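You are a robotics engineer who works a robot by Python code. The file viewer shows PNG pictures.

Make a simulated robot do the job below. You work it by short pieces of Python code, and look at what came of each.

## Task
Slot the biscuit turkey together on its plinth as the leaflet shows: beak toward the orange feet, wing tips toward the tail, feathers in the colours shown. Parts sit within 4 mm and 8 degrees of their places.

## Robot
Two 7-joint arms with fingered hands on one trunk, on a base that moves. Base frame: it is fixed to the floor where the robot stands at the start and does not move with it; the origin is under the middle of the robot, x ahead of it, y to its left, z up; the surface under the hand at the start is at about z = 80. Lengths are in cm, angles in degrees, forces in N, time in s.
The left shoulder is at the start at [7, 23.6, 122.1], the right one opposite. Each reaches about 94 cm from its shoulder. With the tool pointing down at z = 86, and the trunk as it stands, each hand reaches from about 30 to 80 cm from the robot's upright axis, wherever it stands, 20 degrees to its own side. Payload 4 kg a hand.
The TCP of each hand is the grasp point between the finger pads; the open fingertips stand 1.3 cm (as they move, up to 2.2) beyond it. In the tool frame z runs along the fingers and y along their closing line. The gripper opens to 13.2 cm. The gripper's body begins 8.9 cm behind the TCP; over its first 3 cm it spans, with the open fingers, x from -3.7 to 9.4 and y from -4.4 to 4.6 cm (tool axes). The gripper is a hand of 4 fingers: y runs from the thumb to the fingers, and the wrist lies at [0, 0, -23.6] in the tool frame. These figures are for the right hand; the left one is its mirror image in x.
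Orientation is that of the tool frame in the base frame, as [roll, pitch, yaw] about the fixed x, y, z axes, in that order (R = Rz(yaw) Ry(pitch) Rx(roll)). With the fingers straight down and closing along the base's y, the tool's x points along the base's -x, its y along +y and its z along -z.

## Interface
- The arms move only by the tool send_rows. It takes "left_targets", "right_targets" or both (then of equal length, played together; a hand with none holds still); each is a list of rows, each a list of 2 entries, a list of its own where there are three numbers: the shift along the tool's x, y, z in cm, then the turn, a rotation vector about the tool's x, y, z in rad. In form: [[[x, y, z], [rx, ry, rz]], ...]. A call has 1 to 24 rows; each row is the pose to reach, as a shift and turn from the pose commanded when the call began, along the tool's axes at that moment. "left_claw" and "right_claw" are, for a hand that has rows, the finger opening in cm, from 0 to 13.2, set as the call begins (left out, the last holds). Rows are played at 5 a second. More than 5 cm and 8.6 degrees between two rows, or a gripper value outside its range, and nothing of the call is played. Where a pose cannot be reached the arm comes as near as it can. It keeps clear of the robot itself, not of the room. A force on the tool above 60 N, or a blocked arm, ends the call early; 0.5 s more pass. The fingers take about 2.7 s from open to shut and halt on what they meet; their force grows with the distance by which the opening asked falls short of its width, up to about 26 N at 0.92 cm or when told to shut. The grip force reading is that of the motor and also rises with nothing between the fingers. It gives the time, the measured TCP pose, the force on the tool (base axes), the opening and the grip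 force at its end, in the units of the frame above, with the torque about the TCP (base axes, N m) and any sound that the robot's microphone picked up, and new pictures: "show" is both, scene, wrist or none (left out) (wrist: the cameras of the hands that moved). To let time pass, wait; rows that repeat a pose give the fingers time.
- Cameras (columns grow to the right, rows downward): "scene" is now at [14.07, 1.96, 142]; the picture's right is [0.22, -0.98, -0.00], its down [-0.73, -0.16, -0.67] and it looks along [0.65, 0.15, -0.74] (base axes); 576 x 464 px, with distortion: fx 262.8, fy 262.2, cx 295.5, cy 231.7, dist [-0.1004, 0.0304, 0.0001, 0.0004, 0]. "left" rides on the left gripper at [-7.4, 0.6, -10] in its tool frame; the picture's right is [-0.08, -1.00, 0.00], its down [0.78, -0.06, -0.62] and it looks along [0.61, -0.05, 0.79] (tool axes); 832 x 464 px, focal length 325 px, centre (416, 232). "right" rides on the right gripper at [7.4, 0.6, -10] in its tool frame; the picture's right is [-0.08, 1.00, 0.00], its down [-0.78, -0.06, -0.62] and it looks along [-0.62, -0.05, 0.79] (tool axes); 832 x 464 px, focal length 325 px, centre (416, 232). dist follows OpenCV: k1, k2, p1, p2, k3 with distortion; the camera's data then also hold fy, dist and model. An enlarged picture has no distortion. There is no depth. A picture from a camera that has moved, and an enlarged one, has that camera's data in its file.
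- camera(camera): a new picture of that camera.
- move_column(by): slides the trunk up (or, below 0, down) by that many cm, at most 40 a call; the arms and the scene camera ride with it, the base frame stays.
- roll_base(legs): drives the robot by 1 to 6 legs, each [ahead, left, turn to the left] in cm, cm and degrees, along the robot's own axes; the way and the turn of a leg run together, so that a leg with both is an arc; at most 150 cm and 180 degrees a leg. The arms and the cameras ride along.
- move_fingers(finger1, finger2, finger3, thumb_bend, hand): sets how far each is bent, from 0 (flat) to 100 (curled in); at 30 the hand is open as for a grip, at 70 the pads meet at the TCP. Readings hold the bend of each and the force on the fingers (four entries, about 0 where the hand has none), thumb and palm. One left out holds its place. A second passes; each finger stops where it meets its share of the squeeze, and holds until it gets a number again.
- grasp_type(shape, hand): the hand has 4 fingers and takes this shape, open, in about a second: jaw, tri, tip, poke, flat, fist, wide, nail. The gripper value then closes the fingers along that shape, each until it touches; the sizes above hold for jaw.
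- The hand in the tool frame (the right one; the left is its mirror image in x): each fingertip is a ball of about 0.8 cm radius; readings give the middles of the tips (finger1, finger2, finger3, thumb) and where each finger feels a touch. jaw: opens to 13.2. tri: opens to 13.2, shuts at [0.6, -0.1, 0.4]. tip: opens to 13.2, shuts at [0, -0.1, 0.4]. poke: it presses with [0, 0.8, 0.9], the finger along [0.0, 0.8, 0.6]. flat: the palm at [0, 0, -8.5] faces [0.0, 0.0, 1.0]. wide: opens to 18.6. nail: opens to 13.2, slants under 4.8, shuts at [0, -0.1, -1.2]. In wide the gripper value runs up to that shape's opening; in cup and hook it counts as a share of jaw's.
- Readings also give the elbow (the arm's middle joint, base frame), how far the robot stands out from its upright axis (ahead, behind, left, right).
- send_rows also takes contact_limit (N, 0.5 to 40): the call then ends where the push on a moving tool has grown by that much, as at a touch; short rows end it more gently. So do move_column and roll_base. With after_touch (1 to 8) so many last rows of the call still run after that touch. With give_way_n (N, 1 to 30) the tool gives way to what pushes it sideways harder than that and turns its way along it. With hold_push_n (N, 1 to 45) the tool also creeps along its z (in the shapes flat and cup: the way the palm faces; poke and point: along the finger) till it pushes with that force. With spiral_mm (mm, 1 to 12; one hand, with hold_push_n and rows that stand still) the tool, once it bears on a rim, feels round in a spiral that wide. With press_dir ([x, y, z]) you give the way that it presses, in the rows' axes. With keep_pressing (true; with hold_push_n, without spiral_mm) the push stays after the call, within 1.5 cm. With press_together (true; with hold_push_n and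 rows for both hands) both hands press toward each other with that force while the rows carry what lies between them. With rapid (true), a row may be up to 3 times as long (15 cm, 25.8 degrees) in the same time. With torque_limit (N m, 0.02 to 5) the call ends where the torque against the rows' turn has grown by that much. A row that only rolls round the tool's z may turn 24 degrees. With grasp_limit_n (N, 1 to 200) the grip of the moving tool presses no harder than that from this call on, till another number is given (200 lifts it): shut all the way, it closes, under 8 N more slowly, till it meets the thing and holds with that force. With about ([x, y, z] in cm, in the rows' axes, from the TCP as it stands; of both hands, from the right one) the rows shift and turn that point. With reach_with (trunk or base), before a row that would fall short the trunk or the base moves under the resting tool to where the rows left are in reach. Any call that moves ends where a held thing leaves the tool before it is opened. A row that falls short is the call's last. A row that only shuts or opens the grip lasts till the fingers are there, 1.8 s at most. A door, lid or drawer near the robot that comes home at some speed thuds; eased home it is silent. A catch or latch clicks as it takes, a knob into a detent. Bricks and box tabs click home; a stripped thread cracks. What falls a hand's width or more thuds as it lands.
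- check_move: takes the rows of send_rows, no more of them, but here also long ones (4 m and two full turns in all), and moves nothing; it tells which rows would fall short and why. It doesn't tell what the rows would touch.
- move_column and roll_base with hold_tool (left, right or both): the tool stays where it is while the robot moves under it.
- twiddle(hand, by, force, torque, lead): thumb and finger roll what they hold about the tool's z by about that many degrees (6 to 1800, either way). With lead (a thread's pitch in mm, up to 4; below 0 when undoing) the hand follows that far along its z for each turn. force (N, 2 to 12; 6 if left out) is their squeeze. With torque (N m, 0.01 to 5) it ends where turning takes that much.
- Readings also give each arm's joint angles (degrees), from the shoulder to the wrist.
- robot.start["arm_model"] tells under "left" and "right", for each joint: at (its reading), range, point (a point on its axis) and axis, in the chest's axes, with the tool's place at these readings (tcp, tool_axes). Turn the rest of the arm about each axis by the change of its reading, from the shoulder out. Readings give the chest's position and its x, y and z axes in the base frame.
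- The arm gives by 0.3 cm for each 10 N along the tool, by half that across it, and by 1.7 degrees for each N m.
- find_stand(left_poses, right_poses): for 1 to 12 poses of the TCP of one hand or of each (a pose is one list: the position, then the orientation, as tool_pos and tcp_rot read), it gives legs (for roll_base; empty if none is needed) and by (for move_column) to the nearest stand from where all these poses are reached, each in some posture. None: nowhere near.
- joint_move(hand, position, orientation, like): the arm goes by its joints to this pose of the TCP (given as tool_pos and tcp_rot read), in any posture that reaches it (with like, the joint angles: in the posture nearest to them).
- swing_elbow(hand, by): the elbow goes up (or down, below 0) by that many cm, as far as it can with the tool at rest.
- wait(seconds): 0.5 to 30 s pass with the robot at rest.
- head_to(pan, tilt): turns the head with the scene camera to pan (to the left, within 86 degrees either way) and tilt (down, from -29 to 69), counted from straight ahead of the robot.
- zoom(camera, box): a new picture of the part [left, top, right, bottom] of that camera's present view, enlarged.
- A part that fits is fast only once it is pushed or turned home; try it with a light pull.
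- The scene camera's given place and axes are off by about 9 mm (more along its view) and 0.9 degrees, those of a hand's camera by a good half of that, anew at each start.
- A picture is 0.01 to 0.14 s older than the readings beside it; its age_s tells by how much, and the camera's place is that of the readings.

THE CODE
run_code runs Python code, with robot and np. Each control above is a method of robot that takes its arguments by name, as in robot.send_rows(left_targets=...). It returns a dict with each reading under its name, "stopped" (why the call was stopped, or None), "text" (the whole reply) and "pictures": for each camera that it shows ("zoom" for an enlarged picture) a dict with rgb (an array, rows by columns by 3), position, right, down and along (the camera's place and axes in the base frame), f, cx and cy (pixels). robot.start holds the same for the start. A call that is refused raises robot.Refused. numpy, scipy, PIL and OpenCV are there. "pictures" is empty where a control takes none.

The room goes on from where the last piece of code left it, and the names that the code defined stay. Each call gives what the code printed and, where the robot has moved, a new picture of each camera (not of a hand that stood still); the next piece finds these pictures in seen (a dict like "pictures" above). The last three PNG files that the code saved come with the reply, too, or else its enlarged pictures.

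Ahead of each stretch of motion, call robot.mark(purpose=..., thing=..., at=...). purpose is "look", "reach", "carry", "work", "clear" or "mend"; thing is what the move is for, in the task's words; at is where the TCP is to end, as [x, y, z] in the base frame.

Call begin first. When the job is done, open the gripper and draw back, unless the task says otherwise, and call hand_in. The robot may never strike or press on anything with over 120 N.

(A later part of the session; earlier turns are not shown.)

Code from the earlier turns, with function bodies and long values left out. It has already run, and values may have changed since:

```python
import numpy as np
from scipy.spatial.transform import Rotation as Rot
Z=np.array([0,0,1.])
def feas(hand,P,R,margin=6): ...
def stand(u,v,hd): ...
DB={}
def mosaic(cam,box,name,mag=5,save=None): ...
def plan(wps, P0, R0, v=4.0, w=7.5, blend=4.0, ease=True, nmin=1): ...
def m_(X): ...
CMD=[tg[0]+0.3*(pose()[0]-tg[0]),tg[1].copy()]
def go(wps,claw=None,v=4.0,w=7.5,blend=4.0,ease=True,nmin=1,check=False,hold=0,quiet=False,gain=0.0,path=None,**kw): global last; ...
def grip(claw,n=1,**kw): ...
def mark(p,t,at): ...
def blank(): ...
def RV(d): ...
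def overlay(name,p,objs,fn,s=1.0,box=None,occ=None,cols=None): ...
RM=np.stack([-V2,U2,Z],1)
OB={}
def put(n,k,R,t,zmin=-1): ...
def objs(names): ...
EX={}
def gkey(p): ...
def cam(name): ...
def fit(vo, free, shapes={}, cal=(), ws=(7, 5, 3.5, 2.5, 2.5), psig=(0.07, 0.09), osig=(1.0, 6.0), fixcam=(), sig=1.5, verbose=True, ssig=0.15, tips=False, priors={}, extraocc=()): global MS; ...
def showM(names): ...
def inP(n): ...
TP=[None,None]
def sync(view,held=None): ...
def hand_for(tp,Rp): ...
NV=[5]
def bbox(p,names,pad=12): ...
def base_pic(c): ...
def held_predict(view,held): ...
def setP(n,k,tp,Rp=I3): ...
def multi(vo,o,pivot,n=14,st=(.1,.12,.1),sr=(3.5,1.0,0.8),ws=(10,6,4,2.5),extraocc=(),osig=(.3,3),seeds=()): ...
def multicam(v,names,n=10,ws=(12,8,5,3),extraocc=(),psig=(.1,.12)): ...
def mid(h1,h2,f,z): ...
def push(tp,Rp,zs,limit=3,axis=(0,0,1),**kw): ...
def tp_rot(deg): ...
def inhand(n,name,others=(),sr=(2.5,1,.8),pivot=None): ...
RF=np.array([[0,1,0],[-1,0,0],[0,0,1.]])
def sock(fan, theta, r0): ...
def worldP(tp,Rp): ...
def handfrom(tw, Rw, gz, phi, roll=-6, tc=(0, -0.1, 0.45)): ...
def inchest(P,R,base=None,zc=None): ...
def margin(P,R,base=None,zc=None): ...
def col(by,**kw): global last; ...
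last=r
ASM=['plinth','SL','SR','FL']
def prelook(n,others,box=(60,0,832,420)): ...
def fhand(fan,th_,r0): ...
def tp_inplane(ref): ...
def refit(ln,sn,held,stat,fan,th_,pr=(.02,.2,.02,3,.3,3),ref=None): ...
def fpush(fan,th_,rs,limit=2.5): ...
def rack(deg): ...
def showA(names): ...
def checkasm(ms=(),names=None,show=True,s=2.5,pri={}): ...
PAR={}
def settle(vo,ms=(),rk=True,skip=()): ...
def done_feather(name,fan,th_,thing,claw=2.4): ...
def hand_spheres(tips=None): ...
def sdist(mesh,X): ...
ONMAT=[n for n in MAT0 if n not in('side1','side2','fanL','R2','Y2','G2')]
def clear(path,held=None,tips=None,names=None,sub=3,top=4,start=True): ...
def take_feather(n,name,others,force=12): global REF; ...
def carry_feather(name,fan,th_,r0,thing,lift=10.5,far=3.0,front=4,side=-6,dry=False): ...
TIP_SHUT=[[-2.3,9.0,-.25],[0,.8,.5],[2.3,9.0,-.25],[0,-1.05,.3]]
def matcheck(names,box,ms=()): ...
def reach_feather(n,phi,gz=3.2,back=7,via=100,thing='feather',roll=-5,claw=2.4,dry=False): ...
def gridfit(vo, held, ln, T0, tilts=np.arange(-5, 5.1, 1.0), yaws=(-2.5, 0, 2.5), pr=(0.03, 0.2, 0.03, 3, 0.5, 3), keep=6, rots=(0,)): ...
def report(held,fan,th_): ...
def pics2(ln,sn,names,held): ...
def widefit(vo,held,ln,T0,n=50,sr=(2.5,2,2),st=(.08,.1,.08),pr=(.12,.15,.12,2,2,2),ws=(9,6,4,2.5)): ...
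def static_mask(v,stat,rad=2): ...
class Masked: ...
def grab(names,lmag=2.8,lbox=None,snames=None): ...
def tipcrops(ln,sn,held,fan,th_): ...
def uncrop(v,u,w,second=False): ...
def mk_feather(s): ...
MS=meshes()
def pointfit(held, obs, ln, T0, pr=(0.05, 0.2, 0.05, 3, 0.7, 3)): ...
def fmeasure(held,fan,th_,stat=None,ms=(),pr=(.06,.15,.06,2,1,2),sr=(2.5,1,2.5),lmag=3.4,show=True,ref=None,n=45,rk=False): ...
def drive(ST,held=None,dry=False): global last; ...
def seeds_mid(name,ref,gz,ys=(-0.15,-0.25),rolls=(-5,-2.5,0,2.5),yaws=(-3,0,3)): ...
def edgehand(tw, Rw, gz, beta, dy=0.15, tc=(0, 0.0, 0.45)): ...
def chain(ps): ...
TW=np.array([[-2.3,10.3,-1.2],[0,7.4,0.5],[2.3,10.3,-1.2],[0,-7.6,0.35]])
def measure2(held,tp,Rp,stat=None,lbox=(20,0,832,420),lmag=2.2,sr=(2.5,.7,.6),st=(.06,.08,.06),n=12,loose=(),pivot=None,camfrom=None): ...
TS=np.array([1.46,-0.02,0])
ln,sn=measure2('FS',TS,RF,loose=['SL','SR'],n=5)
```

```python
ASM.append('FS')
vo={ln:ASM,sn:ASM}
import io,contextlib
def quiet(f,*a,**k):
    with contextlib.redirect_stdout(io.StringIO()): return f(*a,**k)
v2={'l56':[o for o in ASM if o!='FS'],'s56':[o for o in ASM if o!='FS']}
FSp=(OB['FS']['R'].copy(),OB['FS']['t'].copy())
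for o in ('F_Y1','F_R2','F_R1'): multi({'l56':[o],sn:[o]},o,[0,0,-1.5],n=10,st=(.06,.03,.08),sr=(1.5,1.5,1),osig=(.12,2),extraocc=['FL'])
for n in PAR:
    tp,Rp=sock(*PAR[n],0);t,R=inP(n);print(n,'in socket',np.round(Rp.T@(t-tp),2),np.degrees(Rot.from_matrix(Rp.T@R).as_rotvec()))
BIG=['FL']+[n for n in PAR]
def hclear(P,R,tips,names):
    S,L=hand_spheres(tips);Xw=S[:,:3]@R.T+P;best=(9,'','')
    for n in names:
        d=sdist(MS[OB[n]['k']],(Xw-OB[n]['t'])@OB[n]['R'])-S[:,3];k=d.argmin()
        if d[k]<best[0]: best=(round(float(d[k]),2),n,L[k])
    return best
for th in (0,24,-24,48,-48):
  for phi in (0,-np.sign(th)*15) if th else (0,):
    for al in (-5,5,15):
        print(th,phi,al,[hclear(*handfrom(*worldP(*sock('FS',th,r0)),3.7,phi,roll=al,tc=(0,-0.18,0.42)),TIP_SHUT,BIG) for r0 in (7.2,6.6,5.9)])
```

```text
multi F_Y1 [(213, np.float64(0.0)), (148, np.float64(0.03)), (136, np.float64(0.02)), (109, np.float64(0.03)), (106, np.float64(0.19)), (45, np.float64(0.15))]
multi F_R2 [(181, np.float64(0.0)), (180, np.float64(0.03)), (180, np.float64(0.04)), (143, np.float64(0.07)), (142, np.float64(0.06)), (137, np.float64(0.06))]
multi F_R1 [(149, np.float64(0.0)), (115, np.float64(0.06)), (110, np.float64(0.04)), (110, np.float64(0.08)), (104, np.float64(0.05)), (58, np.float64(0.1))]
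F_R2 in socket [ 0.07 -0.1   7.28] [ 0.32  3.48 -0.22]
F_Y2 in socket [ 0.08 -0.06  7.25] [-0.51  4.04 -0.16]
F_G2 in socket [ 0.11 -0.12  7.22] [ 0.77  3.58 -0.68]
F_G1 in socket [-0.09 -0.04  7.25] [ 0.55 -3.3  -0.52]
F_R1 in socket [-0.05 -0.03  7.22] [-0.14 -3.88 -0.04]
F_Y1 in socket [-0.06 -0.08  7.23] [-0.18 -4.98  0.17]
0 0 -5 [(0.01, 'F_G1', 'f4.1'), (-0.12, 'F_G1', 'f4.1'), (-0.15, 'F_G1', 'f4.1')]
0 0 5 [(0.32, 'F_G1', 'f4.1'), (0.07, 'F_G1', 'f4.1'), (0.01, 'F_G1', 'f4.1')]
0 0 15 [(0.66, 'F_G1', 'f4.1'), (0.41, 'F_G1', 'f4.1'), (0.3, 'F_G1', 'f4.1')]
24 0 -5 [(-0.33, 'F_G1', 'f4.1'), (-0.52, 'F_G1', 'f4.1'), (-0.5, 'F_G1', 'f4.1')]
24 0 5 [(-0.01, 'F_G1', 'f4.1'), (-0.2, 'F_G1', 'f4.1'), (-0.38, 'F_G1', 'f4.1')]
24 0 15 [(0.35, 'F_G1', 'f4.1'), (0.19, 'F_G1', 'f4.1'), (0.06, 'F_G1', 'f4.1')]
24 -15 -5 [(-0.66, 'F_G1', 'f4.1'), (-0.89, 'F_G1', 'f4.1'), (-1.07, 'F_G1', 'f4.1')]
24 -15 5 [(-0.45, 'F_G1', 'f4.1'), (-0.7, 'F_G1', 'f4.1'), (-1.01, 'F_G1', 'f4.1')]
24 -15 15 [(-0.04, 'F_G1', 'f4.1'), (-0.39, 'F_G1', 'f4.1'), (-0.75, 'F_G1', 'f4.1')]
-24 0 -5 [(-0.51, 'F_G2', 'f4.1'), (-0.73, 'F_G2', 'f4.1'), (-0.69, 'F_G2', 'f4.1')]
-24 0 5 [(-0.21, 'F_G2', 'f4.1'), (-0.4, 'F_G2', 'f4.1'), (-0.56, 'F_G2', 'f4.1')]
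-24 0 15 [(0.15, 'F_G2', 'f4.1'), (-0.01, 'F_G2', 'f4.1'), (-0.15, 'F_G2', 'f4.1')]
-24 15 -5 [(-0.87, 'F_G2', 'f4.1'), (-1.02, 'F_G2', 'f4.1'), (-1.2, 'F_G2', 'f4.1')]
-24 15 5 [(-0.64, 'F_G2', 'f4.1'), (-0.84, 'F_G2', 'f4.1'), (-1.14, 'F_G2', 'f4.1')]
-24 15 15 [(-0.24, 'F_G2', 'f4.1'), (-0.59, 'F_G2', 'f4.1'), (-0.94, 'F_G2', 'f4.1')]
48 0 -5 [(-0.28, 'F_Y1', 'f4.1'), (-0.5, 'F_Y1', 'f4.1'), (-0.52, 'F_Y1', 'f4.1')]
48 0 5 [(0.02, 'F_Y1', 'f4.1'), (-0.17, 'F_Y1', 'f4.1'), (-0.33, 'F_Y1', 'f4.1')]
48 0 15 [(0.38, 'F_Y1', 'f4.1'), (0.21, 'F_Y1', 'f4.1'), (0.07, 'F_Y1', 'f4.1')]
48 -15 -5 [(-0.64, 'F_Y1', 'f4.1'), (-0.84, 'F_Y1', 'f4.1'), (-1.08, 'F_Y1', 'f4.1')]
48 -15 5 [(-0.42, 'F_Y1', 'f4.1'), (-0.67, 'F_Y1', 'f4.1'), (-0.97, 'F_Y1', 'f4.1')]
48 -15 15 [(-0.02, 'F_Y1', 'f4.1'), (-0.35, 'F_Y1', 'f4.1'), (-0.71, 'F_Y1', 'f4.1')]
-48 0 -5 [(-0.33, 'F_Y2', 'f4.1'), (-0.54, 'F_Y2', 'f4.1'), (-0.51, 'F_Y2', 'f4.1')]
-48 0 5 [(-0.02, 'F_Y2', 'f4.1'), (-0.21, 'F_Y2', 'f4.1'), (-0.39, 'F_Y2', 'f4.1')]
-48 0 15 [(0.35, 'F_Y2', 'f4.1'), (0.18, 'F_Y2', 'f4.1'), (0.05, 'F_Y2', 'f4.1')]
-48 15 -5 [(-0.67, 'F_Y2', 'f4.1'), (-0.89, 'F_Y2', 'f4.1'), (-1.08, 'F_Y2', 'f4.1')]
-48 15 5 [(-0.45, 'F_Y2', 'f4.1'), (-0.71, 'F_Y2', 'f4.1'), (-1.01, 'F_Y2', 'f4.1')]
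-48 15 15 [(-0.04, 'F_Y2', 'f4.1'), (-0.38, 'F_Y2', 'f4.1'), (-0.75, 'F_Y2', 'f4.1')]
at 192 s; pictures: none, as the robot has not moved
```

```python
def ehand(tw,Rw,gz,beta,phi=0,flip=False,dy=0.0,tc=(0,-0.1,0.45)):
    Rh=Rw@RV([0,-phi,0])@np.stack([[0,-1,0],[-1,0,0],[0,0,-1.]],1)@RV([0,-beta,0])
    if flip: Rh=Rh@RV([0,0,180])
    return tw+Rw@np.array([0,dy,gz])-Rh@np.array(tc),Rh
TE=np.array([[-2.3,9.3,-0.45],[0,2.1,0.55],[2.3,9.3,-0.45],[0,-2.3,0.38]])
TEo=np.array([[-2.3,10.3,-1.2],[0,2.6,0.55],[2.3,10.3,-1.2],[0,-2.8,0.38]])
for th,nm in ((48,'xO+'),(24,'xP+'),(-48,'xO-'),(-24,'xP-')):
    tp,Rp=sock('FS',th,5.9);dr=-np.sign(th)*4.0
    Rp2=Rp@RV([0,dr,0]);setP(nm,'fS',tp+Rp@[0,0,-1.25]+Rp2@[0,0,1.25],Rp2)
PLAN=[('O1',48,-17,[]),('P1',24,-17,['xO+']),('O2',-48,17,['xO+','xP+']),('P2',-24,17,['xO-','xP+']),('W',0,0,['xP+','xP-'])]
for flip in (False,True):
  for beta in (25,35,45):
    print('flip',flip,'beta',beta)
    left=['W','O1','P1','O2','P2']
    for n,th,phi,nb in PLAN:
        left.remove(n);gz=2.8 if phi else 3.0
        g=ehand(OB[n]['t'],OB[n]['R'],gz,beta,phi,flip)
        a=min(hclear(*g,T_,left+['rib1','rib2','wing2']) for T_ in (TE,TEo))
        low=hand_spheres(TE)[0];low=((low[:,:3]@g[1].T+g[0])[:,2]-low[:,3]).min()
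        print('  ',n,'pick',a,'low %.1f'%low,'place',[hclear(*ehand(*worldP(*sock('FS',th,r0)),gz,beta,phi,flip),TE,BIG+['FS','SL','SR']) for r0 in (7.8,5.9)],[hclear(*ehand(*worldP(*sock('FS',th,r0)),gz,beta,phi,flip),TE,nb)[0] for r0 in (6.9,6.4,5.9)] if nb else '')
```

```text
flip False beta 25
   O1 pick (0.89, 'P1', 'f4.1') low 84.6 place [(1.57, 'F_Y1', 'f4.0'), (1.48, 'FL', 'f4.0')] 
   P1 pick (0.89, 'O2', 'f4.1') low 84.6 place [(1.58, 'F_G1', 'f4.0'), (1.17, 'F_R1', 'f1.0')] [0.8, 0.42, 0.05]
   O2 pick (2.82, 'P2', 'f4.0') low 82.3 place [(0.27, 'F_G2', 'f1.0'), (-0.02, 'F_G1', 'f1.0')] [2.98, 2.59, 2.22]
   P2 pick (5.62, 'rib2', 'f1.0') low 82.3 place [(0.06, 'F_G1', 'f1.0'), (0.02, 'F_Y1', 'f1.0')] [0.84, 0.46, 0.09]
   W pick (5.87, 'rib1', 'f1.0') low 85.3 place [(0.87, 'F_Y1', 'f1.0'), (0.1, 'F_Y1', 'f1.0')] [0.42, 0.04, -0.32]
flip False beta 35
   O1 pick (1.28, 'P1', 'f4.1') low 84.6 place [(1.58, 'F_Y1', 'f4.0'), (1.48, 'FL', 'f4.0')] 
   P1 pick (1.27, 'O2', 'f4.1') low 84.6 place [(1.59, 'F_G1', 'f4.0'), (1.44, 'FL', 'f4.0')] [0.81, 0.43, 0.06]
   O2 pick (2.82, 'P2', 'f4.0') low 81.9 place [(0.62, 'F_G2', 'f1.0'), (0.38, 'F_G1', 'f1.0')] [2.61, 2.23, 1.89]
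   P2 pick (5.97, 'rib2', 'f1.0') low 81.9 place [(0.36, 'F_G1', 'f1.0'), (0.42, 'F_Y1', 'f1.0')] [0.83, 0.46, 0.08]
   W pick (6.26, 'rib1', 'f1.0') low 84.9 place [(1.25, 'F_Y1', 'f1.0'), (0.44, 'F_Y1', 'f1.0')] [0.42, 0.05, -0.32]
flip False beta 45
   O1 pick (1.4, 'W', 'f3.0') low 84.6 place [(1.59, 'F_Y1', 'f4.0'), (1.49, 'FL', 'f4.0')] 
   P1 pick (1.53, 'O2', 'f4.1') low 84.6 place [(1.59, 'F_Y1', 'f2.0'), (1.45, 'FL', 'f4.0')] [0.82, 0.44, 0.07]
   O2 pick (2.82, 'P2', 'f4.0') low 81.5 place [(0.92, 'F_G2', 'f1.0'), (0.8, 'F_G1', 'f1.0')] [2.21, 1.85, 1.54]
   P2 pick (6.36, 'rib2', 'f1.0') low 81.5 place [(0.72, 'F_G1', 'f1.0'), (0.84, 'F_Y1', 'f1.0')] [0.82, 0.45, 0.08]
   W pick (6.67, 'rib1', 'f1.0') low 84.5 place [(1.5, 'F_G2', 'f4.0'), (0.82, 'F_Y1', 'f1.0')] [0.41, 0.03, -0.34]
flip True beta 25
   O1 pick (-0.47, 'P1', 'f3.1') low 82.4 place [(0.29, 'F_G1', 'f3.0'), (-0.02, 'F_G2', 'f3.0')] 
   P1 pick (-0.45, 'O2', 'f3.1') low 82.4 place [(-0.14, 'F_G2', 'f3.0'), (0.03, 'F_Y2', 'f3.0')] [0.84, 0.46, 0.09]
   O2 pick (1.85, 'P2', 'f1.0') low 84.6 place [(1.48, 'F_R2', 'f2.0'), (1.42, 'FL', 'f4.0')] [6.55, 6.06, 5.58]
   P2 pick (6.76, 'wing2', 'f4.0') low 84.6 place [(1.48, 'F_G2', 'f4.0'), (0.97, 'F_R2', 'f3.0')] [0.8, 0.42, 0.05]
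   W pick (6.07, 'rib2', 'f3.0') low 85.3 place [(0.78, 'F_Y2', 'f3.0'), (0.06, 'F_Y2', 'f3.0')] [0.42, 0.04, -0.32]
flip True beta 35
   O1 pick (-1.05, 'P1', 'f3.1') low 82.0 place [(0.6, 'F_G1', 'f3.0'), (0.38, 'F_G2', 'f3.0')] 
   P1 pick (-1.02, 'O2', 'f3.1') low 82.0 place [(0.17, 'F_G2', 'f3.0'), (0.42, 'F_Y2', 'f3.0')] [0.83, 0.46, 0.08]
   O2 pick (1.63, 'P2', 'f1.0') low 84.6 place [(1.47, 'F_R2', 'f2.0'), (1.43, 'FL', 'f4.0')] [6.54, 6.06, 5.57]
   P2 pick (6.77, 'wing2', 'f4.0') low 84.6 place [(1.49, 'F_G2', 'f4.0'), (1.32, 'F_R2', 'f3.0')] [0.81, 0.43, 0.06]
   W pick (6.46, 'rib2', 'f3.0') low 84.9 place [(1.17, 'F_Y2', 'f3.0'), (0.41, 'F_Y2', 'f3.0')] [0.42, 0.05, -0.32]
flip True beta 45
   O1 pick (-1.07, 'P1', 'f3.1') low 81.6 place [(0.92, 'F_G1', 'f3.0'), (0.8, 'F_G2', 'f3.0')] 
   P1 pick (-1.05, 'O2', 'f3.1') low 81.6 place [(0.54, 'F_G2', 'f3.0'), (0.81, 'F_G2', 'f3.0')] [0.82, 0.45, 0.08]
   O2 pick (1.4, 'P2', 'f1.0') low 84.6 place [(1.45, 'F_R2', 'f2.0'), (1.43, 'FL', 'f4.0')] [6.54, 6.05, 5.57]
   P2 pick (6.78, 'wing2', 'f4.0') low 84.5 place [(1.5, 'F_G2', 'f4.0'), (1.44, 'FL', 'f4.0')] [0.82, 0.44, 0.07]
   W pick (6.7, 'rib1', 'f2.0') low 84.5 place [(1.48, 'F_G2', 'f2.0'), (0.79, 'F_Y2', 'f3.0')] [0.41, 0.03, -0.34]
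at 192 s; pictures: none, as the robot has not moved
```

```python
import time
am=robot.start['arm_model']['left'];print([j['range'] for j in am['joints']] if 'joints' in am else am)
t0=time.time()
def tp6(P,R): return [float(x) for x in P]+[float(x) for x in Rot.from_matrix(R).as_euler('xyz',degrees=True)]
for flip in (False,True):
  for beta in (30,40):
    for st,zc in ((None,140),(None,146),(None,130)):
        row=[]
        for n,th,phi,nb in PLAN:
            gz=2.8;g=ehand(OB[n]['t'],OB[n]['R'],gz,beta,phi,flip)
            row.append((n,margin(*g,base=st,zc=zc),margin(*ehand(*worldP(*sock('FS',th,9)),gz,beta,phi,flip),base=st,zc=zc),margin(*ehand(*worldP(*sock('FS',th,5.9)),gz,beta,phi,flip),base=st,zc=zc)))
        print(flip,beta,zc,row)
print(time.time()-t0)
```

```text
{'at': [139.77, 44.36, -113.86, 121.12, -83.72, 35.68, -108.64], 'range': [[-66.0, 170.0], [-23.0, 147.0], [-147.0, 147.0], [2.0, 144.0], [-84.0, 84.0], [-115.0, 115.0], [-172.0, 172.0]], 'point': [[6.57, 16.2, 0.05], [6.57, 23.53, 0.06], [11.37, 30.81, 5.76], [24.81, 45.76, 19.8], [37.85, 20.77, 19.21], [42.22, 22.23, 12.86], [42.25, 22.23, 7.36]], 'axis': [[0.0, -1.0, -0.0002], [-0.7657, -0.0001, 0.6431], [-0.4598, -0.699, -0.5476], [0.5184, 0.2893, -0.8047], [-0.7663, -0.2604, -0.5874], [-0.3205, 0.9473, -0.0019], [-0.0054, 0.0001, 1.0]], 'slides': [False, False, False, False, False, False, False], 'tcp': [42.35, 22.23, -10.77], 'tool_axes': [[-1.0, -0.0009, -0.0054], [-0.0009, 1.0, -0.0001], [0.0054, -0.0001, -1.0]]}
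False 30 140 [('O1', 3, 15, 15), ('P1', 0, 15, 15), ('O2', 15, 6, 10), ('P2', 15, 15, 15), ('W', 6, 15, 15)]
False 30 146 [('O1', 3, 15, 15), ('P1', 0, 15, 15), ('O2', 15, 10, 15), ('P2', 15, 15, 15), ('W', 6, 15, 15)]
False 30 130 [('O1', 3, 15, 15), ('P1', 0, 15, 15), ('O2', 10, 0, 0), ('P2', 6, 10, 15), ('W', 6, 15, 15)]
False 40 140 [('O1', 0, 15, 15), ('P1', 0, 10, 10), ('O2', 15, 3, 6), ('P2', 15, 15, 15), ('W', 0, 15, 10)]
False 40 146 [('O1', 0, 15, 15), ('P1', 0, 10, 10), ('O2', 15, 10, 15), ('P2', 15, 15, 10), ('W', 0, 6, 10)]
False 40 130 [('O1', 0, 15, 15), ('P1', 0, 15, 15), ('O2', 3, 0, 0), ('P2', 15, 10, 10), ('W', 0, 15, 15)]
True 30 140 [('O1', 3, 15, 15), ('P1', 0, 15, 15), ('O2', 15, 6, 10), ('P2', 15, 15, 15), ('W', 3, 15, 15)]
True 30 146 [('O1', 3, 15, 15), ('P1', 0, 15, 15), ('O2', 15, 10, 15), ('P2', 15, 15, 15), ('W', 6, 15, 15)]
True 30 130 [('O1', 3, 15, 15), ('P1', 0, 15, 15), ('O2', 10, 0, 0), ('P2', 6, 10, 15), ('W', 0, 15, 15)]
True 40 140 [('O1', 0, 15, 15), ('P1', 0, 15, 15), ('O2', 15, 3, 6), ('P2', 15, 15, 15), ('W', 10, 15, 15)]
True 40 146 [('O1', 0, 15, 15), ('P1', 0, 15, 15), ('O2', 15, 10, 15), ('P2', 15, 15, 15), ('W', 15, 15, 15)]
True 40 130 [('O1', 0, 15, 15), ('P1', 0, 15, 15), ('O2', 0, 0, 0), ('P2', 0, 10, 10), ('W', 0, 10, 15)]
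21.9555721282959
at 192 s; pictures: none, as the robot has not moved
```

```python
def jobposes(beta=35):
    J={}
    for n in ('O1','O2','P1','P2'):
        for phi in (-17,17): J['%s%+d'%(n,phi)]=ehand(OB[n]['t'],OB[n]['R'],2.8,beta,phi)
    J['W0']=ehand(OB['W']['t'],OB['W']['R'],2.8,beta,0)
    for th,phi in ((48,-17),(24,-17),(0,0),(-24,17),(-48,17)): J['s%d'%th]=ehand(*worldP(*sock('FS',th,7.5)),2.8,beta,phi)
    for n in ('rib1','rib2'): J[n]=ehand(OB[n]['t'],RM,4.0,beta,0)
    for a in (-1.35,-4.15): J['r%.0f'%a]=ehand(*worldP(np.array([a,0,2.5]),RF),4.0,beta,0)
    return J
J=jobposes(35);t0=time.time();RES=[]
for u in (12.6,6,0):
    for v in (6,-1,-10):
        for hd in (-32,-20):
            for zc in (140,):
                st=stand(u,v,hd);bad=[k for k,h in J.items() if not feas('left',*inchest(*h,base=st,zc=zc),10)]
                print(u,v,hd,zc,bad)
print(time.time()-t0)
```

```text
12.6 6 -32 140 ['O1-17', 'O1+17', 'O2-17', 'P1-17', 'P2-17', 'P2+17', 'W0', 's-48']
12.6 6 -20 140 ['O1-17', 'O2-17', 'P1-17', 'P2-17', 'P2+17', 's-48']
12.6 -1 -32 140 ['O1-17', 'O1+17', 'O2-17', 'P1-17', 'P1+17', 'P2-17', 'W0', 's-48', 'rib1', 'r-4']
12.6 -1 -20 140 ['O1-17', 'O2-17', 'P1-17', 'P2-17', 'P2+17']
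12.6 -10 -32 140 ['O1-17', 'O2-17', 'O2+17', 'P1-17', 'P1+17', 'P2-17', 'P2+17', 'W0', 'rib2', 'r-1', 'r-4']
12.6 -10 -20 140 ['O1-17', 'O2-17', 'P1-17', 'P2-17', 'W0', 's24', 'r-1', 'r-4']
6 6 -32 140 ['O1-17', 'O2-17', 'P1-17', 'P2-17', 'W0']
6 6 -20 140 ['O1-17', 'O2-17', 'P1-17', 'P2-17', 'P2+17']
6 -1 -32 140 ['O1-17', 'O2-17', 'P1-17', 'P2-17']
6 -1 -20 140 ['O1-17', 'O2-17', 'P1-17', 'P2-17', 'W0']
6 -10 -32 140 ['O1-17', 'O2-17', 'P1-17', 'P2-17', 'W0']
6 -10 -20 140 ['O1-17', 'O2-17', 'P1-17', 'P2-17']
0 6 -32 140 ['O1-17', 'O2-17', 'P2-17']
0 6 -20 140 ['O2-17', 'P1-17', 'P2-17', 'P2+17']
0 -1 -32 140 ['O1-17', 'P1-17', 'P2-17']
0 -1 -20 140 ['O1-17', 'O2-17', 'P2-17']
0 -10 -32 140 ['O1-17', 'O2-17', 'P1-17', 'P2-17']
0 -10 -20 140 ['O1-17', 'P1-17', 'P2-17']
11.233312368392944
at 192 s; pictures: none, as the robot has not moved
```

```python
for nm,st,zc in (('cur',None,140),('cur146',None,146),('6,-1,-32',stand(6,-1,-32),140),('6,-1,-32',stand(6,-1,-32),146),('4,-6,-26',stand(4,-6,-26),140),('4,-6,-26',stand(4,-6,-26),132)):
    print(nm,zc)
    for beta,phi in ((15,-17),(22,-17),(22,-8),(30,0),(22,0)):
        row=[margin(*ehand(OB[n]['t'],OB[n]['R'],2.8,beta,phi),base=st,zc=zc) for n in ('O1','O2','P1','P2')]
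        row2=[margin(*ehand(*worldP(*sock('FS',th,r0)),2.8,beta,phi),base=st,zc=zc) for th in (48,24) for r0 in (10,5.9)]
        print('   ',beta,phi,row,row2)
for beta,phi in ((15,-17),(22,-17),(22,-8),(30,0),(22,0)):
    print(beta,phi,[hclear(*ehand(*worldP(*sock('FS',th,r0)),2.8,beta,phi),TE,BIG+['FS','SL','SR']) for th in (48,24) for r0 in (7.8,5.9)])
```

```text
cur 140
    15 -17 [10, 0, 6, 0] [15, 15, 15, 15]
    22 -17 [6, 0, 3, 0] [15, 15, 15, 15]
    22 -8 [10, 3, 6, 0] [15, 15, 15, 15]
    30 0 [10, 3, 6, 6] [15, 15, 15, 15]
    22 0 [15, 6, 10, 6] [15, 15, 15, 15]
cur146 146
    15 -17 [10, 3, 6, 0] [15, 15, 15, 15]
    22 -17 [6, 3, 3, 0] [15, 15, 15, 15]
    22 -8 [10, 10, 10, 0] [15, 15, 15, 15]
    30 0 [10, 15, 10, 6] [15, 15, 15, 15]
    22 0 [15, 15, 15, 6] [10, 15, 15, 15]
6,-1,-32 140
    15 -17 [10, 0, 10, 0] [15, 15, 15, 15]
    22 -17 [10, 0, 6, 0] [15, 15, 15, 15]
    22 -8 [15, 6, 10, 6] [15, 15, 15, 15]
    30 0 [10, 10, 10, 10] [15, 15, 15, 15]
    22 0 [15, 10, 15, 10] [15, 15, 15, 15]
6,-1,-32 146
    15 -17 [15, 6, 6, 0] [15, 15, 15, 15]
    22 -17 [10, 6, 6, 0] [15, 15, 15, 15]
    22 -8 [15, 15, 15, 0] [15, 15, 15, 15]
    30 0 [15, 15, 15, 10] [0, 0, 15, 15]
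    22 0 [15, 15, 15, 10] [0, 0, 15, 15]
4,-6,-26 140
    15 -17 [10, 0, 10, 0] [15, 15, 10, 15]
    22 -17 [10, 0, 6, 0] [15, 15, 10, 15]
    22 -8 [15, 6, 15, 6] [15, 15, 10, 15]
    30 0 [10, 10, 15, 15] [15, 15, 15, 15]
    22 0 [15, 15, 15, 10] [15, 15, 15, 15]
4,-6,-26 132
    15 -17 [10, 3, 10, 0] [6, 10, 10, 10]
    22 -17 [10, 0, 6, 0] [10, 15, 10, 10]
    22 -8 [15, 6, 15, 0] [15, 15, 10, 10]
    30 0 [10, 10, 15, 3] [15, 15, 15, 15]
    22 0 [15, 15, 15, 6] [15, 15, 6, 10]
15 -17 [(1.56, 'F_Y1', 'f4.0'), (1.47, 'FL', 'f4.0'), (1.57, 'F_G1', 'f4.0'), (0.8, 'F_R1', 'f1.0')]
22 -17 [(1.57, 'F_Y1', 'f4.0'), (1.47, 'FL', 'f4.0'), (1.58, 'F_G1', 'f4.0'), (1.06, 'F_R1', 'f1.0')]
22 -8 [(1.57, 'F_Y1', 'f4.0'), (1.55, 'F_Y1', 'f4.0'), (1.58, 'F_G1', 'f4.0'), (0.21, 'F_R1', 'f1.0')]
30 0 [(1.58, 'F_Y1', 'f4.0'), (1.57, 'F_Y1', 'f4.0'), (1.01, 'F_R1', 'f1.0'), (0.35, 'F_R1', 'f1.0')]
22 0 [(1.58, 'F_Y1', 'f4.0'), (1.56, 'F_Y1', 'f4.0'), (0.73, 'F_R1', 'f1.0'), (0.09, 'F_R1', 'f1.0')]
at 192 s; pictures: none, as the robot has not moved
```

```python
TE4=np.array([[-2.3,10.3,-1.2],[0,2.9,0.55],[2.3,10.3,-1.2],[0,-3.1,0.38]])
P,R=CMD
for beta,phi in ((15,-17),(18,-17),(20,-15)):
    g=ehand(OB['O1']['t'],OB['O1']['R'],2.8,beta,phi)
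    b=(P-6*R[:,2]+1*Z,R);ab=(g[0]+5*Z-1*g[1][:,2],g[1])
    hs=[ehand(*worldP(*sock('FS',48,r0)),2.8,beta,phi) for r0 in (11,8.5,5.9)]
    print(beta,phi,chain([b,mid(b,ab,0.5,97),ab,g,(g[0]+7*Z,g[1]),mid(g,hs[0],0.5,100)]+hs))
    clear([ab,g],tips=TE4,names=ONMAT,start=False,sub=8);clear([g],tips=TE,names=[o for o in ONMAT if o!='O1'],start=False);clear(hs,tips=TEo,names=ASM,start=False)
```

```text
15 -17 every row is in reach
clear: ['P1 0.53 f4.1@1.0', 'O1 0.62 f4.0@0.9', 'W 2.30 f2.1@1.0', 'rib1 6.02 f1.0@1.0']
clear: ['P1 0.83 f4.1@0.0', 'W 2.04 f3.0@0.0', 'rib1 5.39 f1.0@0.0', 'O2 6.99 f4.2@0.0']
clear: ['FL 1.44 f4.0@2.0', 'F_Y1 1.54 f4.0@2.0', 'F_R1 1.64 f2.0@2.0', 'FS 1.86 f4.0@2.0']
18 -17 every row is in reach
clear: ['P1 0.60 f4.1@1.0', 'O1 0.62 f4.0@0.9', 'W 2.29 f2.1@1.0', 'rib1 6.16 f1.0@1.0']
clear: ['P1 0.90 f4.1@0.0', 'W 1.99 f3.0@0.0', 'rib1 5.50 f1.0@0.0', 'O2 7.02 f4.2@0.0']
clear: ['FL 1.44 f4.0@2.0', 'F_Y1 1.55 f4.0@2.0', 'F_R1 1.63 f2.0@2.0', 'FS 1.86 f4.0@2.0']
20 -15 every row is in reach
clear: ['O1 0.64 f4.0@0.9', 'P1 0.81 f4.1@1.0', 'W 2.13 f2.1@1.0', 'rib1 6.10 f1.0@1.0']
clear: ['P1 1.12 f4.1@0.0', 'W 1.81 f3.0@0.0', 'rib1 5.46 f1.0@0.0', 'O2 7.21 f4.2@0.0']
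clear: ['FL 1.49 f4.0@2.0', 'F_Y1 1.55 f4.0@2.0', 'F_R1 1.63 f2.0@2.0', 'FS 1.96 f4.0@2.0']
at 192 s; pictures: scene
```

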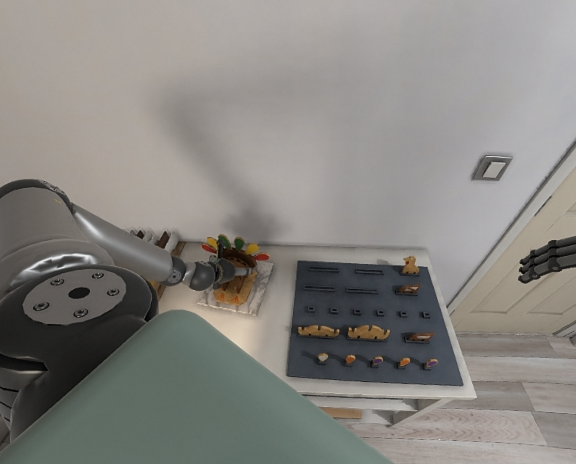

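```python
BE,PH=20,-15
P,R=CMD
g=ehand(OB['O1']['t'],OB['O1']['R'],2.8,BE,PH)
b=(P-5*R[:,2]+1*Z,R);pre=(g[0]+2.6*Z,g[1]);ab=(g[0]+7*Z,g[1])
full=plan([b,mid(b,ab,0.5,96),ab,pre],*CMD,4.2,7.5,3)
print(np.array([m_(p[0]) for p in full]))
d1=clear(full[:4],tips=TW);d2=min(clear(full[3:],tips=TW,start=False,names=ASM),clear(full[3:],tips=TE4,start=False))
if min(d1,d2)>0.5:
    mark('clear','small fan',b[0])
    r=go([b],path=[tuple(CMD)]+plan([b],*CMD,4.2,7.5,3),claw=13.2)
    mark('reach','orange feather',g[0])
    r=go([mid(b,ab,0.5,96),ab,pre],claw=4.2,v=4.0,blend=3)
```

```text
[[ 76.12  24.12  89.93]
 [ 74.08  24.05  92.56]
 [ 71.66  21.17  93.82]
 [ 69.56  17.67  94.29]
 [ 67.45  14.18  94.75]
 [ 65.35  10.69  95.22]
 [ 63.24   7.2   95.68]
 [ 61.12   3.68  95.81]
 [ 59.01   0.19  95.42]
 [ 56.9   -3.31  94.98]
 [ 54.8   -6.8   94.54]
 [ 52.69 -10.3   94.11]
 [ 50.59 -13.78  93.55]
 [ 50.01 -14.74  90.65]
 [ 50.01 -14.74  89.15]]
clear: ['FS 0.87 f4.1@0.0', 'F_R1 1.21 f1.0@0.0', 'FL 1.24 f4.0@0.0', 'F_G1 2.62 cam@0.0']
clear: ['FS 5.39 f2.0@0.0', 'SL 6.12 f2.0@0.0', 'SR 6.16 f2.0@0.3', 'F_G1 7.87 f1.0@0.0']
clear: ['O1 1.16 f4.0@11.0', 'P1 2.31 f4.1@11.0', 'W 3.45 f2.0@11.0', 'rib1 5.44 f4.0@6.3']
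t 194.4 stop None P [62.57 45.72 93.42] uv [74.24 22.21 93.42] rot [179.5, 42.7, -169.2] F [0.7, 0.0, 0.1] T [0.03, -0.01, -0.02] w 13.16 gf 0.1 ff [0.1, 0.0, 0.1, 0.1, 0.1, 0.0] 
 q [66.0, 94.8, -125.6, 119.8, 13.7, -41.1, -171.3] chest z 140.01 ["left joints allow a turn about the tool's z of: [0.0, -340.0]"]
 M [73.59 24.28 93.42]  err [-0.02 -0.13  0.03] [-0.07  0.16  0.09]
t 199.0 stop None P [51.88  1.4  89.01] uv [ 49.37 -16.    89.01] rot [163.8, 19.1, -167.6] F [-0.1, -0.4, 1.1] T [0.05, -0.01, 0.04] w 4.35 gf 0.2 ff [0.0, 0.0, 0.1, 0.0, 0.1, 0.0] 
 q [87.3, -10.8, -131.9, 98.4, -74.3, -10.1, -40.9] chest z 139.95 ["left joints allow a turn about the tool's z of: [140.0, -210.0]"]
 M [ 49.8  -14.61  89.01]  err [-0.21  0.13 -0.14] [-0.15  0.09  0.32]
at 199 s; pictures: scene, left
```

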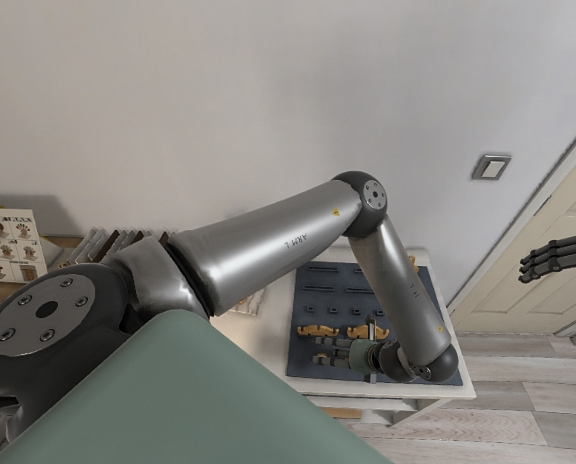

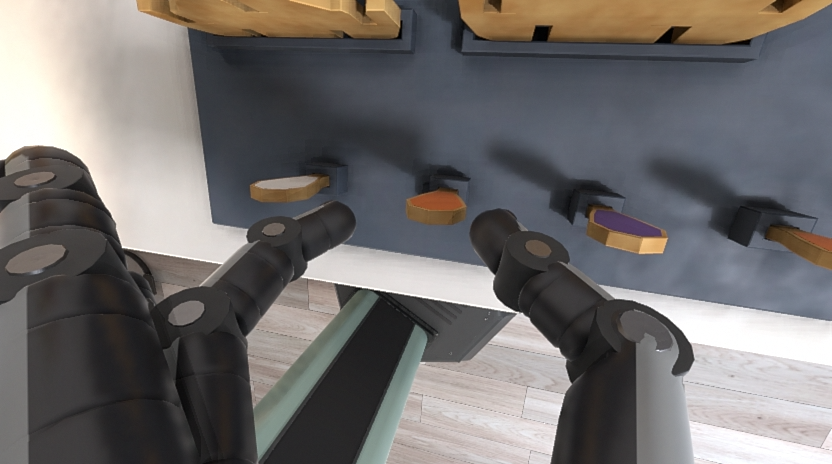

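```python
def look(n,others,box=(120,0,832,330),show=True,free=True):
    NV[0]+=1;ln='l%d'%NV[0];mosaic('left',list(box),ln,2.6);EX[gkey(DB[ln])]=np.zeros(6)
    multicam(ln,[n]+others,n=8)
    if free: fit({ln:[n]},[n],ws=(4,3,2.5),fixcam=[ln],priors={n:[.03,.03,.01,1,1,1.5]},verbose=False)
    sync(ln)
    tips=np.array(last['left_fingertips']);print('tips in part',np.round(((CMD[0]+tips@CMD[1].T-OB[n]['t'])@OB[n]['R'])[[1,3]],2).tolist());showM([n])
    if show: overlay(ln,cam(ln),objs([n]+others),'a.png',0.9)
    else: blank()
    return ln
ln=look('O1',['W','P1','O2','rib1','rib2'])
```

```text
cam l59 [ 0.01  0.01 -0.03  0.07  0.07  0.05] [386, 386, 386, 386, 385]
vision tool - CMD [-0.29  0.22 -0.19] [ 0.38  0.36 -0.06]  - reading [-0.05  0.17 -0.05] [0.19 0.15 0.16]
tips in part [[-3.2, -0.2, 6.0], [2.59, -0.24, 4.54]]
O1 [ 50.18 -14.72  83.32] [ 0.13  0.15 -0.18]
at 199 s; pictures: a.png
```

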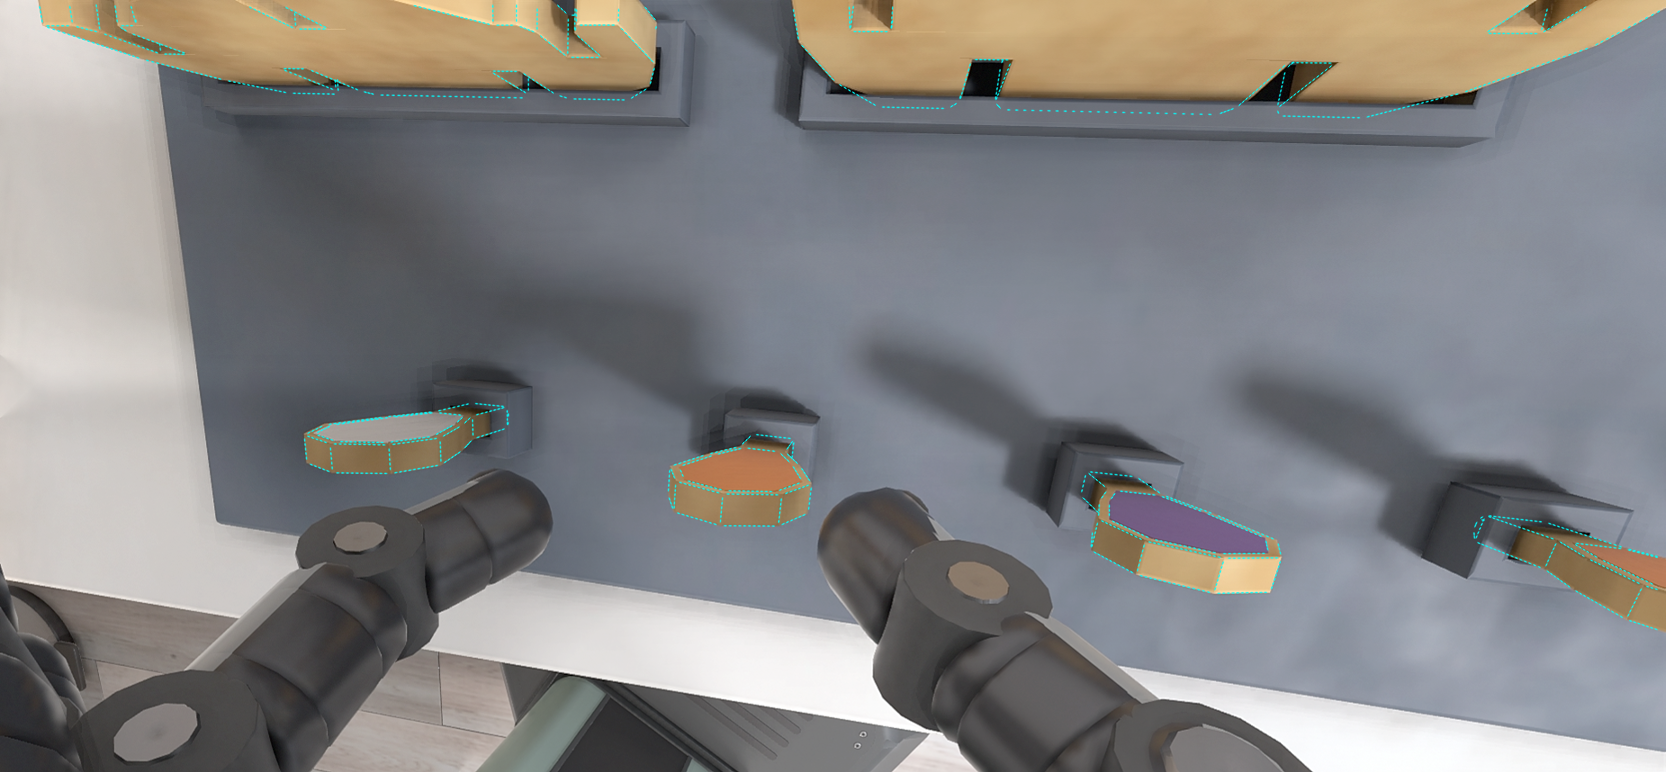

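```python
g=ehand(OB['O1']['t'],OB['O1']['R'],2.8,BE,PH,tc=(0,-0.13,0.46))
r=go([g],claw=3.6,v=1.2)
ln=look('O1',['W','P1','O2','rib1','rib2'],free=False)
```

```text
t 200.3 stop None P [52.21  1.11 86.77] uv [ 49.59 -16.38  86.77] rot [164.1, 19.6, -167.3] F [0.5, -0.3, -0.7] T [0.01, -0.02, -0.05] w 3.54 gf 0.2 ff [0.0, 0.1, 0.0, 0.0, 0.1, 0.0] 
 q [84.5, -11.8, -134.1, 94.3, -72.6, -11.7, -42.5] chest z 139.95 ["left joints allow a turn about the tool's z of: [130.0, -220.0]"]
 M [ 50.02 -14.99  86.77]  err [ 0.01 -0.28  0.2 ] [ 0.05 -0.07 -0.43]
cam l60 [ 0.03  0.18 -0.11  0.18 -0.   -0.02] [383, 383, 383, 383, 382]
vision tool - CMD [ 0.2  -0.    0.09] [ 0.07 -0.19  0.28]  - reading [ 0.1   0.26 -0.12] [ 0.2   0.04 -0.08]
tips in part [[-2.6, 0.27, 3.39], [2.53, 0.14, 2.32]]
O1 [ 50.18 -14.72  83.32] [ 0.13  0.15 -0.18]
at 200 s; pictures: scene, left, a.png
```

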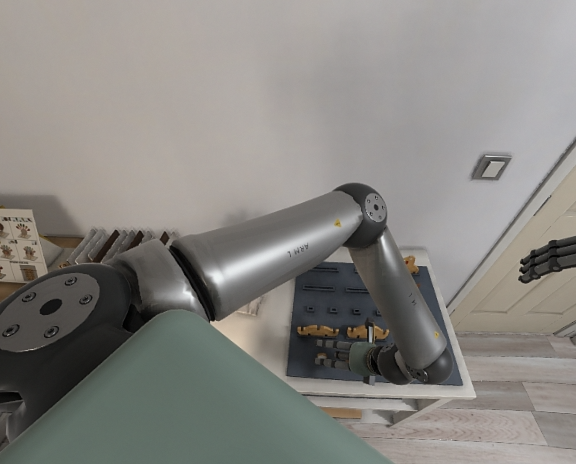

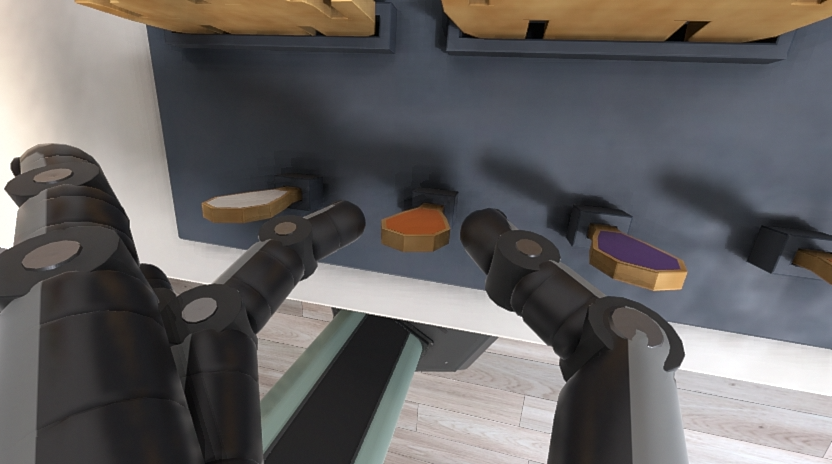

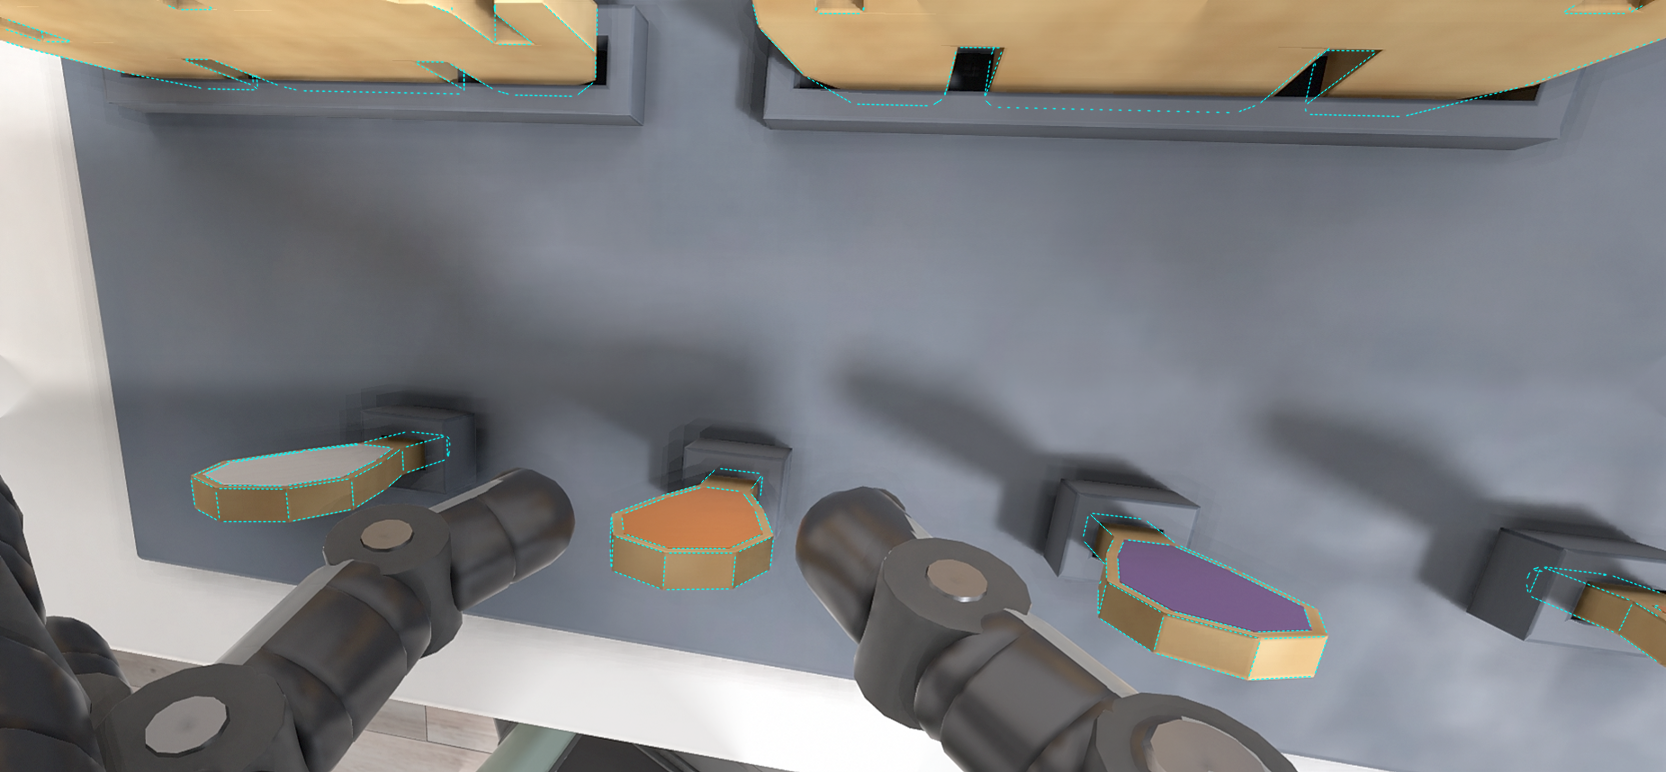

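```python
g=ehand(OB['O1']['t'],OB['O1']['R'],2.8,BE,PH,tc=(0,-0.13,0.46),dy=0.02)
r=go([g],claw=3.1,nmin=1)
ln=look('O1',['W','P1','O2','rib1','rib2'],free=False,show=False)
```

```text
t 200.9 stop None P [52.17  1.21 86.75] uv [ 49.58 -16.27  86.75] rot [164.1, 19.6, -167.9] F [-0.4, -0.4, 0.4] T [-0.04, 0.0, 0.0] w 3.02 gf 0.1 ff [0.0, 0.0, 0.1, 0.1, 0.0, 0.0] 
 q [84.4, -11.9, -134.3, 94.5, -72.7, -12.0, -42.6] chest z 139.95 ["left joints allow a turn about the tool's z of: [130.0, -220.0]"]
 M [ 50.02 -14.88  86.75]  err [-0.02 -0.17  0.18] [ 0.25 -0.23  0.11]
cam l61 [-0.08  0.04 -0.19  0.15 -0.01  0.03] [347, 346, 345, 344, 343]
vision tool - CMD [0.01 0.01 0.  ] [ 0.13 -0.21 -0.2 ]  - reading [-0.03  0.17 -0.18] [0.26 0.01 0.04]
tips in part [[-2.07, 0.03, 3.4], [2.36, -0.03, 2.27]]
O1 [ 50.18 -14.72  83.32] [ 0.13  0.15 -0.18]
at 201 s; pictures: scene, left, z.png
```

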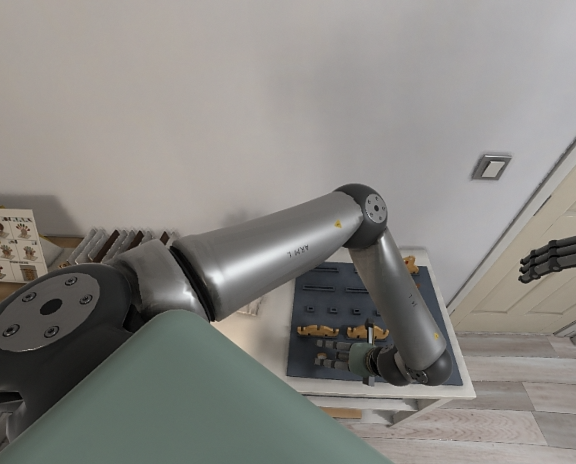

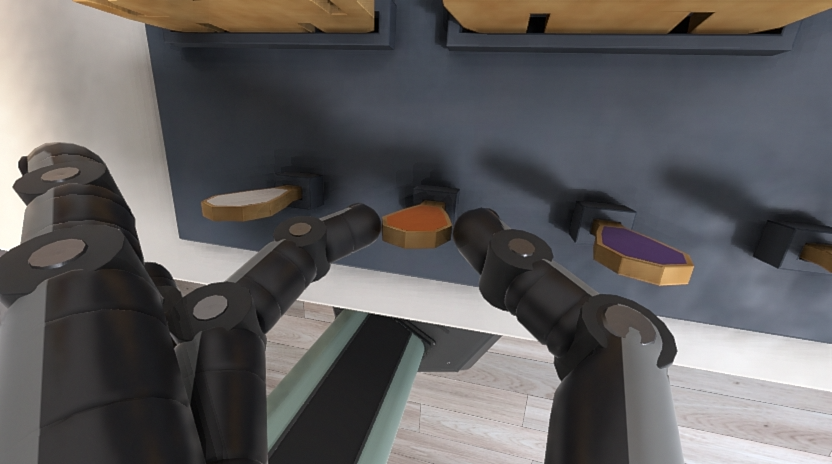

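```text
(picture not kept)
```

```python
def take_edge(n,name,others,force=9,box=(120,0,832,330)):
    r=grip(0,grasp_limit_n=force,quiet=True);print(r['left_gripper_width'],r['left_finger forces'],r['left_fingertips'],r['left_touch'],r['left_contact_force'])
    NV[0]+=1;ln='l%d'%NV[0];put(name,OB[n]['k'],OB[n]['R'],OB[n]['t']);mosaic('left',list(box),ln,2.6);EX[gkey(DB[ln])]=np.zeros(6)
    multicam(ln,list(others),n=6,extraocc=[name]);sync(ln,name)
    multi({ln:[name]},name,TP[1].T@(np.array([0,-.1,.45])-TP[0]),n=20,sr=(2.5,2.5,2.5),st=(.08,.05,.05),osig=(.15,4));sync(ln,name)
    print(m_(OB[name]['t']),np.degrees(Rot.from_matrix(RM.T@OB[name]['R']).as_rotvec()))
    b=bbox(cam(ln),[name],90);overlay(ln,cam(ln),objs([name]),'a.png',2,b)
    if n in ONMAT: ONMAT.remove(n)
take_edge('O1','S_O1',['W','P1','O2','rib1','rib2'])
```

```text
2.22 [0.1, 7.8, 0.1, 0.0, 7.8, 0.0] [[-2.24, 8.94, -0.14], [-0.05, 1.72, 0.54], [2.29, 9.1, -0.34], [-0.01, -2.13, 0.28]] [None, [0.02, 1.2, 0.54], None, [-0.01, -1.39, 0.39]] [0.3, 0.7, -0.6]
cam l62 [-0.07  0.05 -0.19  0.14 -0.01  0.02] [259, 258, 255, 239, 229]
vision tool - CMD [ 0.01 -0.01  0.01] [-0.  0. -0.]  - reading [-0.02  0.16 -0.17] [0.26 0.01 0.04]
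in tool [ 0.98 -0.85  2.99] up [-0.33  0.26 -0.91] x [-0.09 -0.97 -0.24]
multi S_O1 [(82, np.float64(0.0)), (82, np.float64(0.02)), (82, np.float64(0.01)), (82, np.float64(0.02)), (82, np.float64(0.01)), (82, np.float64(0.01))]
vision tool - CMD [0. 0. 0.] [0. 0. 0.]  - reading [-0.02  0.16 -0.17] [0.26 0.01 0.04]
in tool [ 0.97 -0.87  2.96] up [-0.33  0.27 -0.9 ] x [-0.09 -0.96 -0.25]
[ 50.18 -14.75  83.35] [ 0.09 -0.4  -0.3 ]
at 202 s; pictures: scene, left, a.png
```

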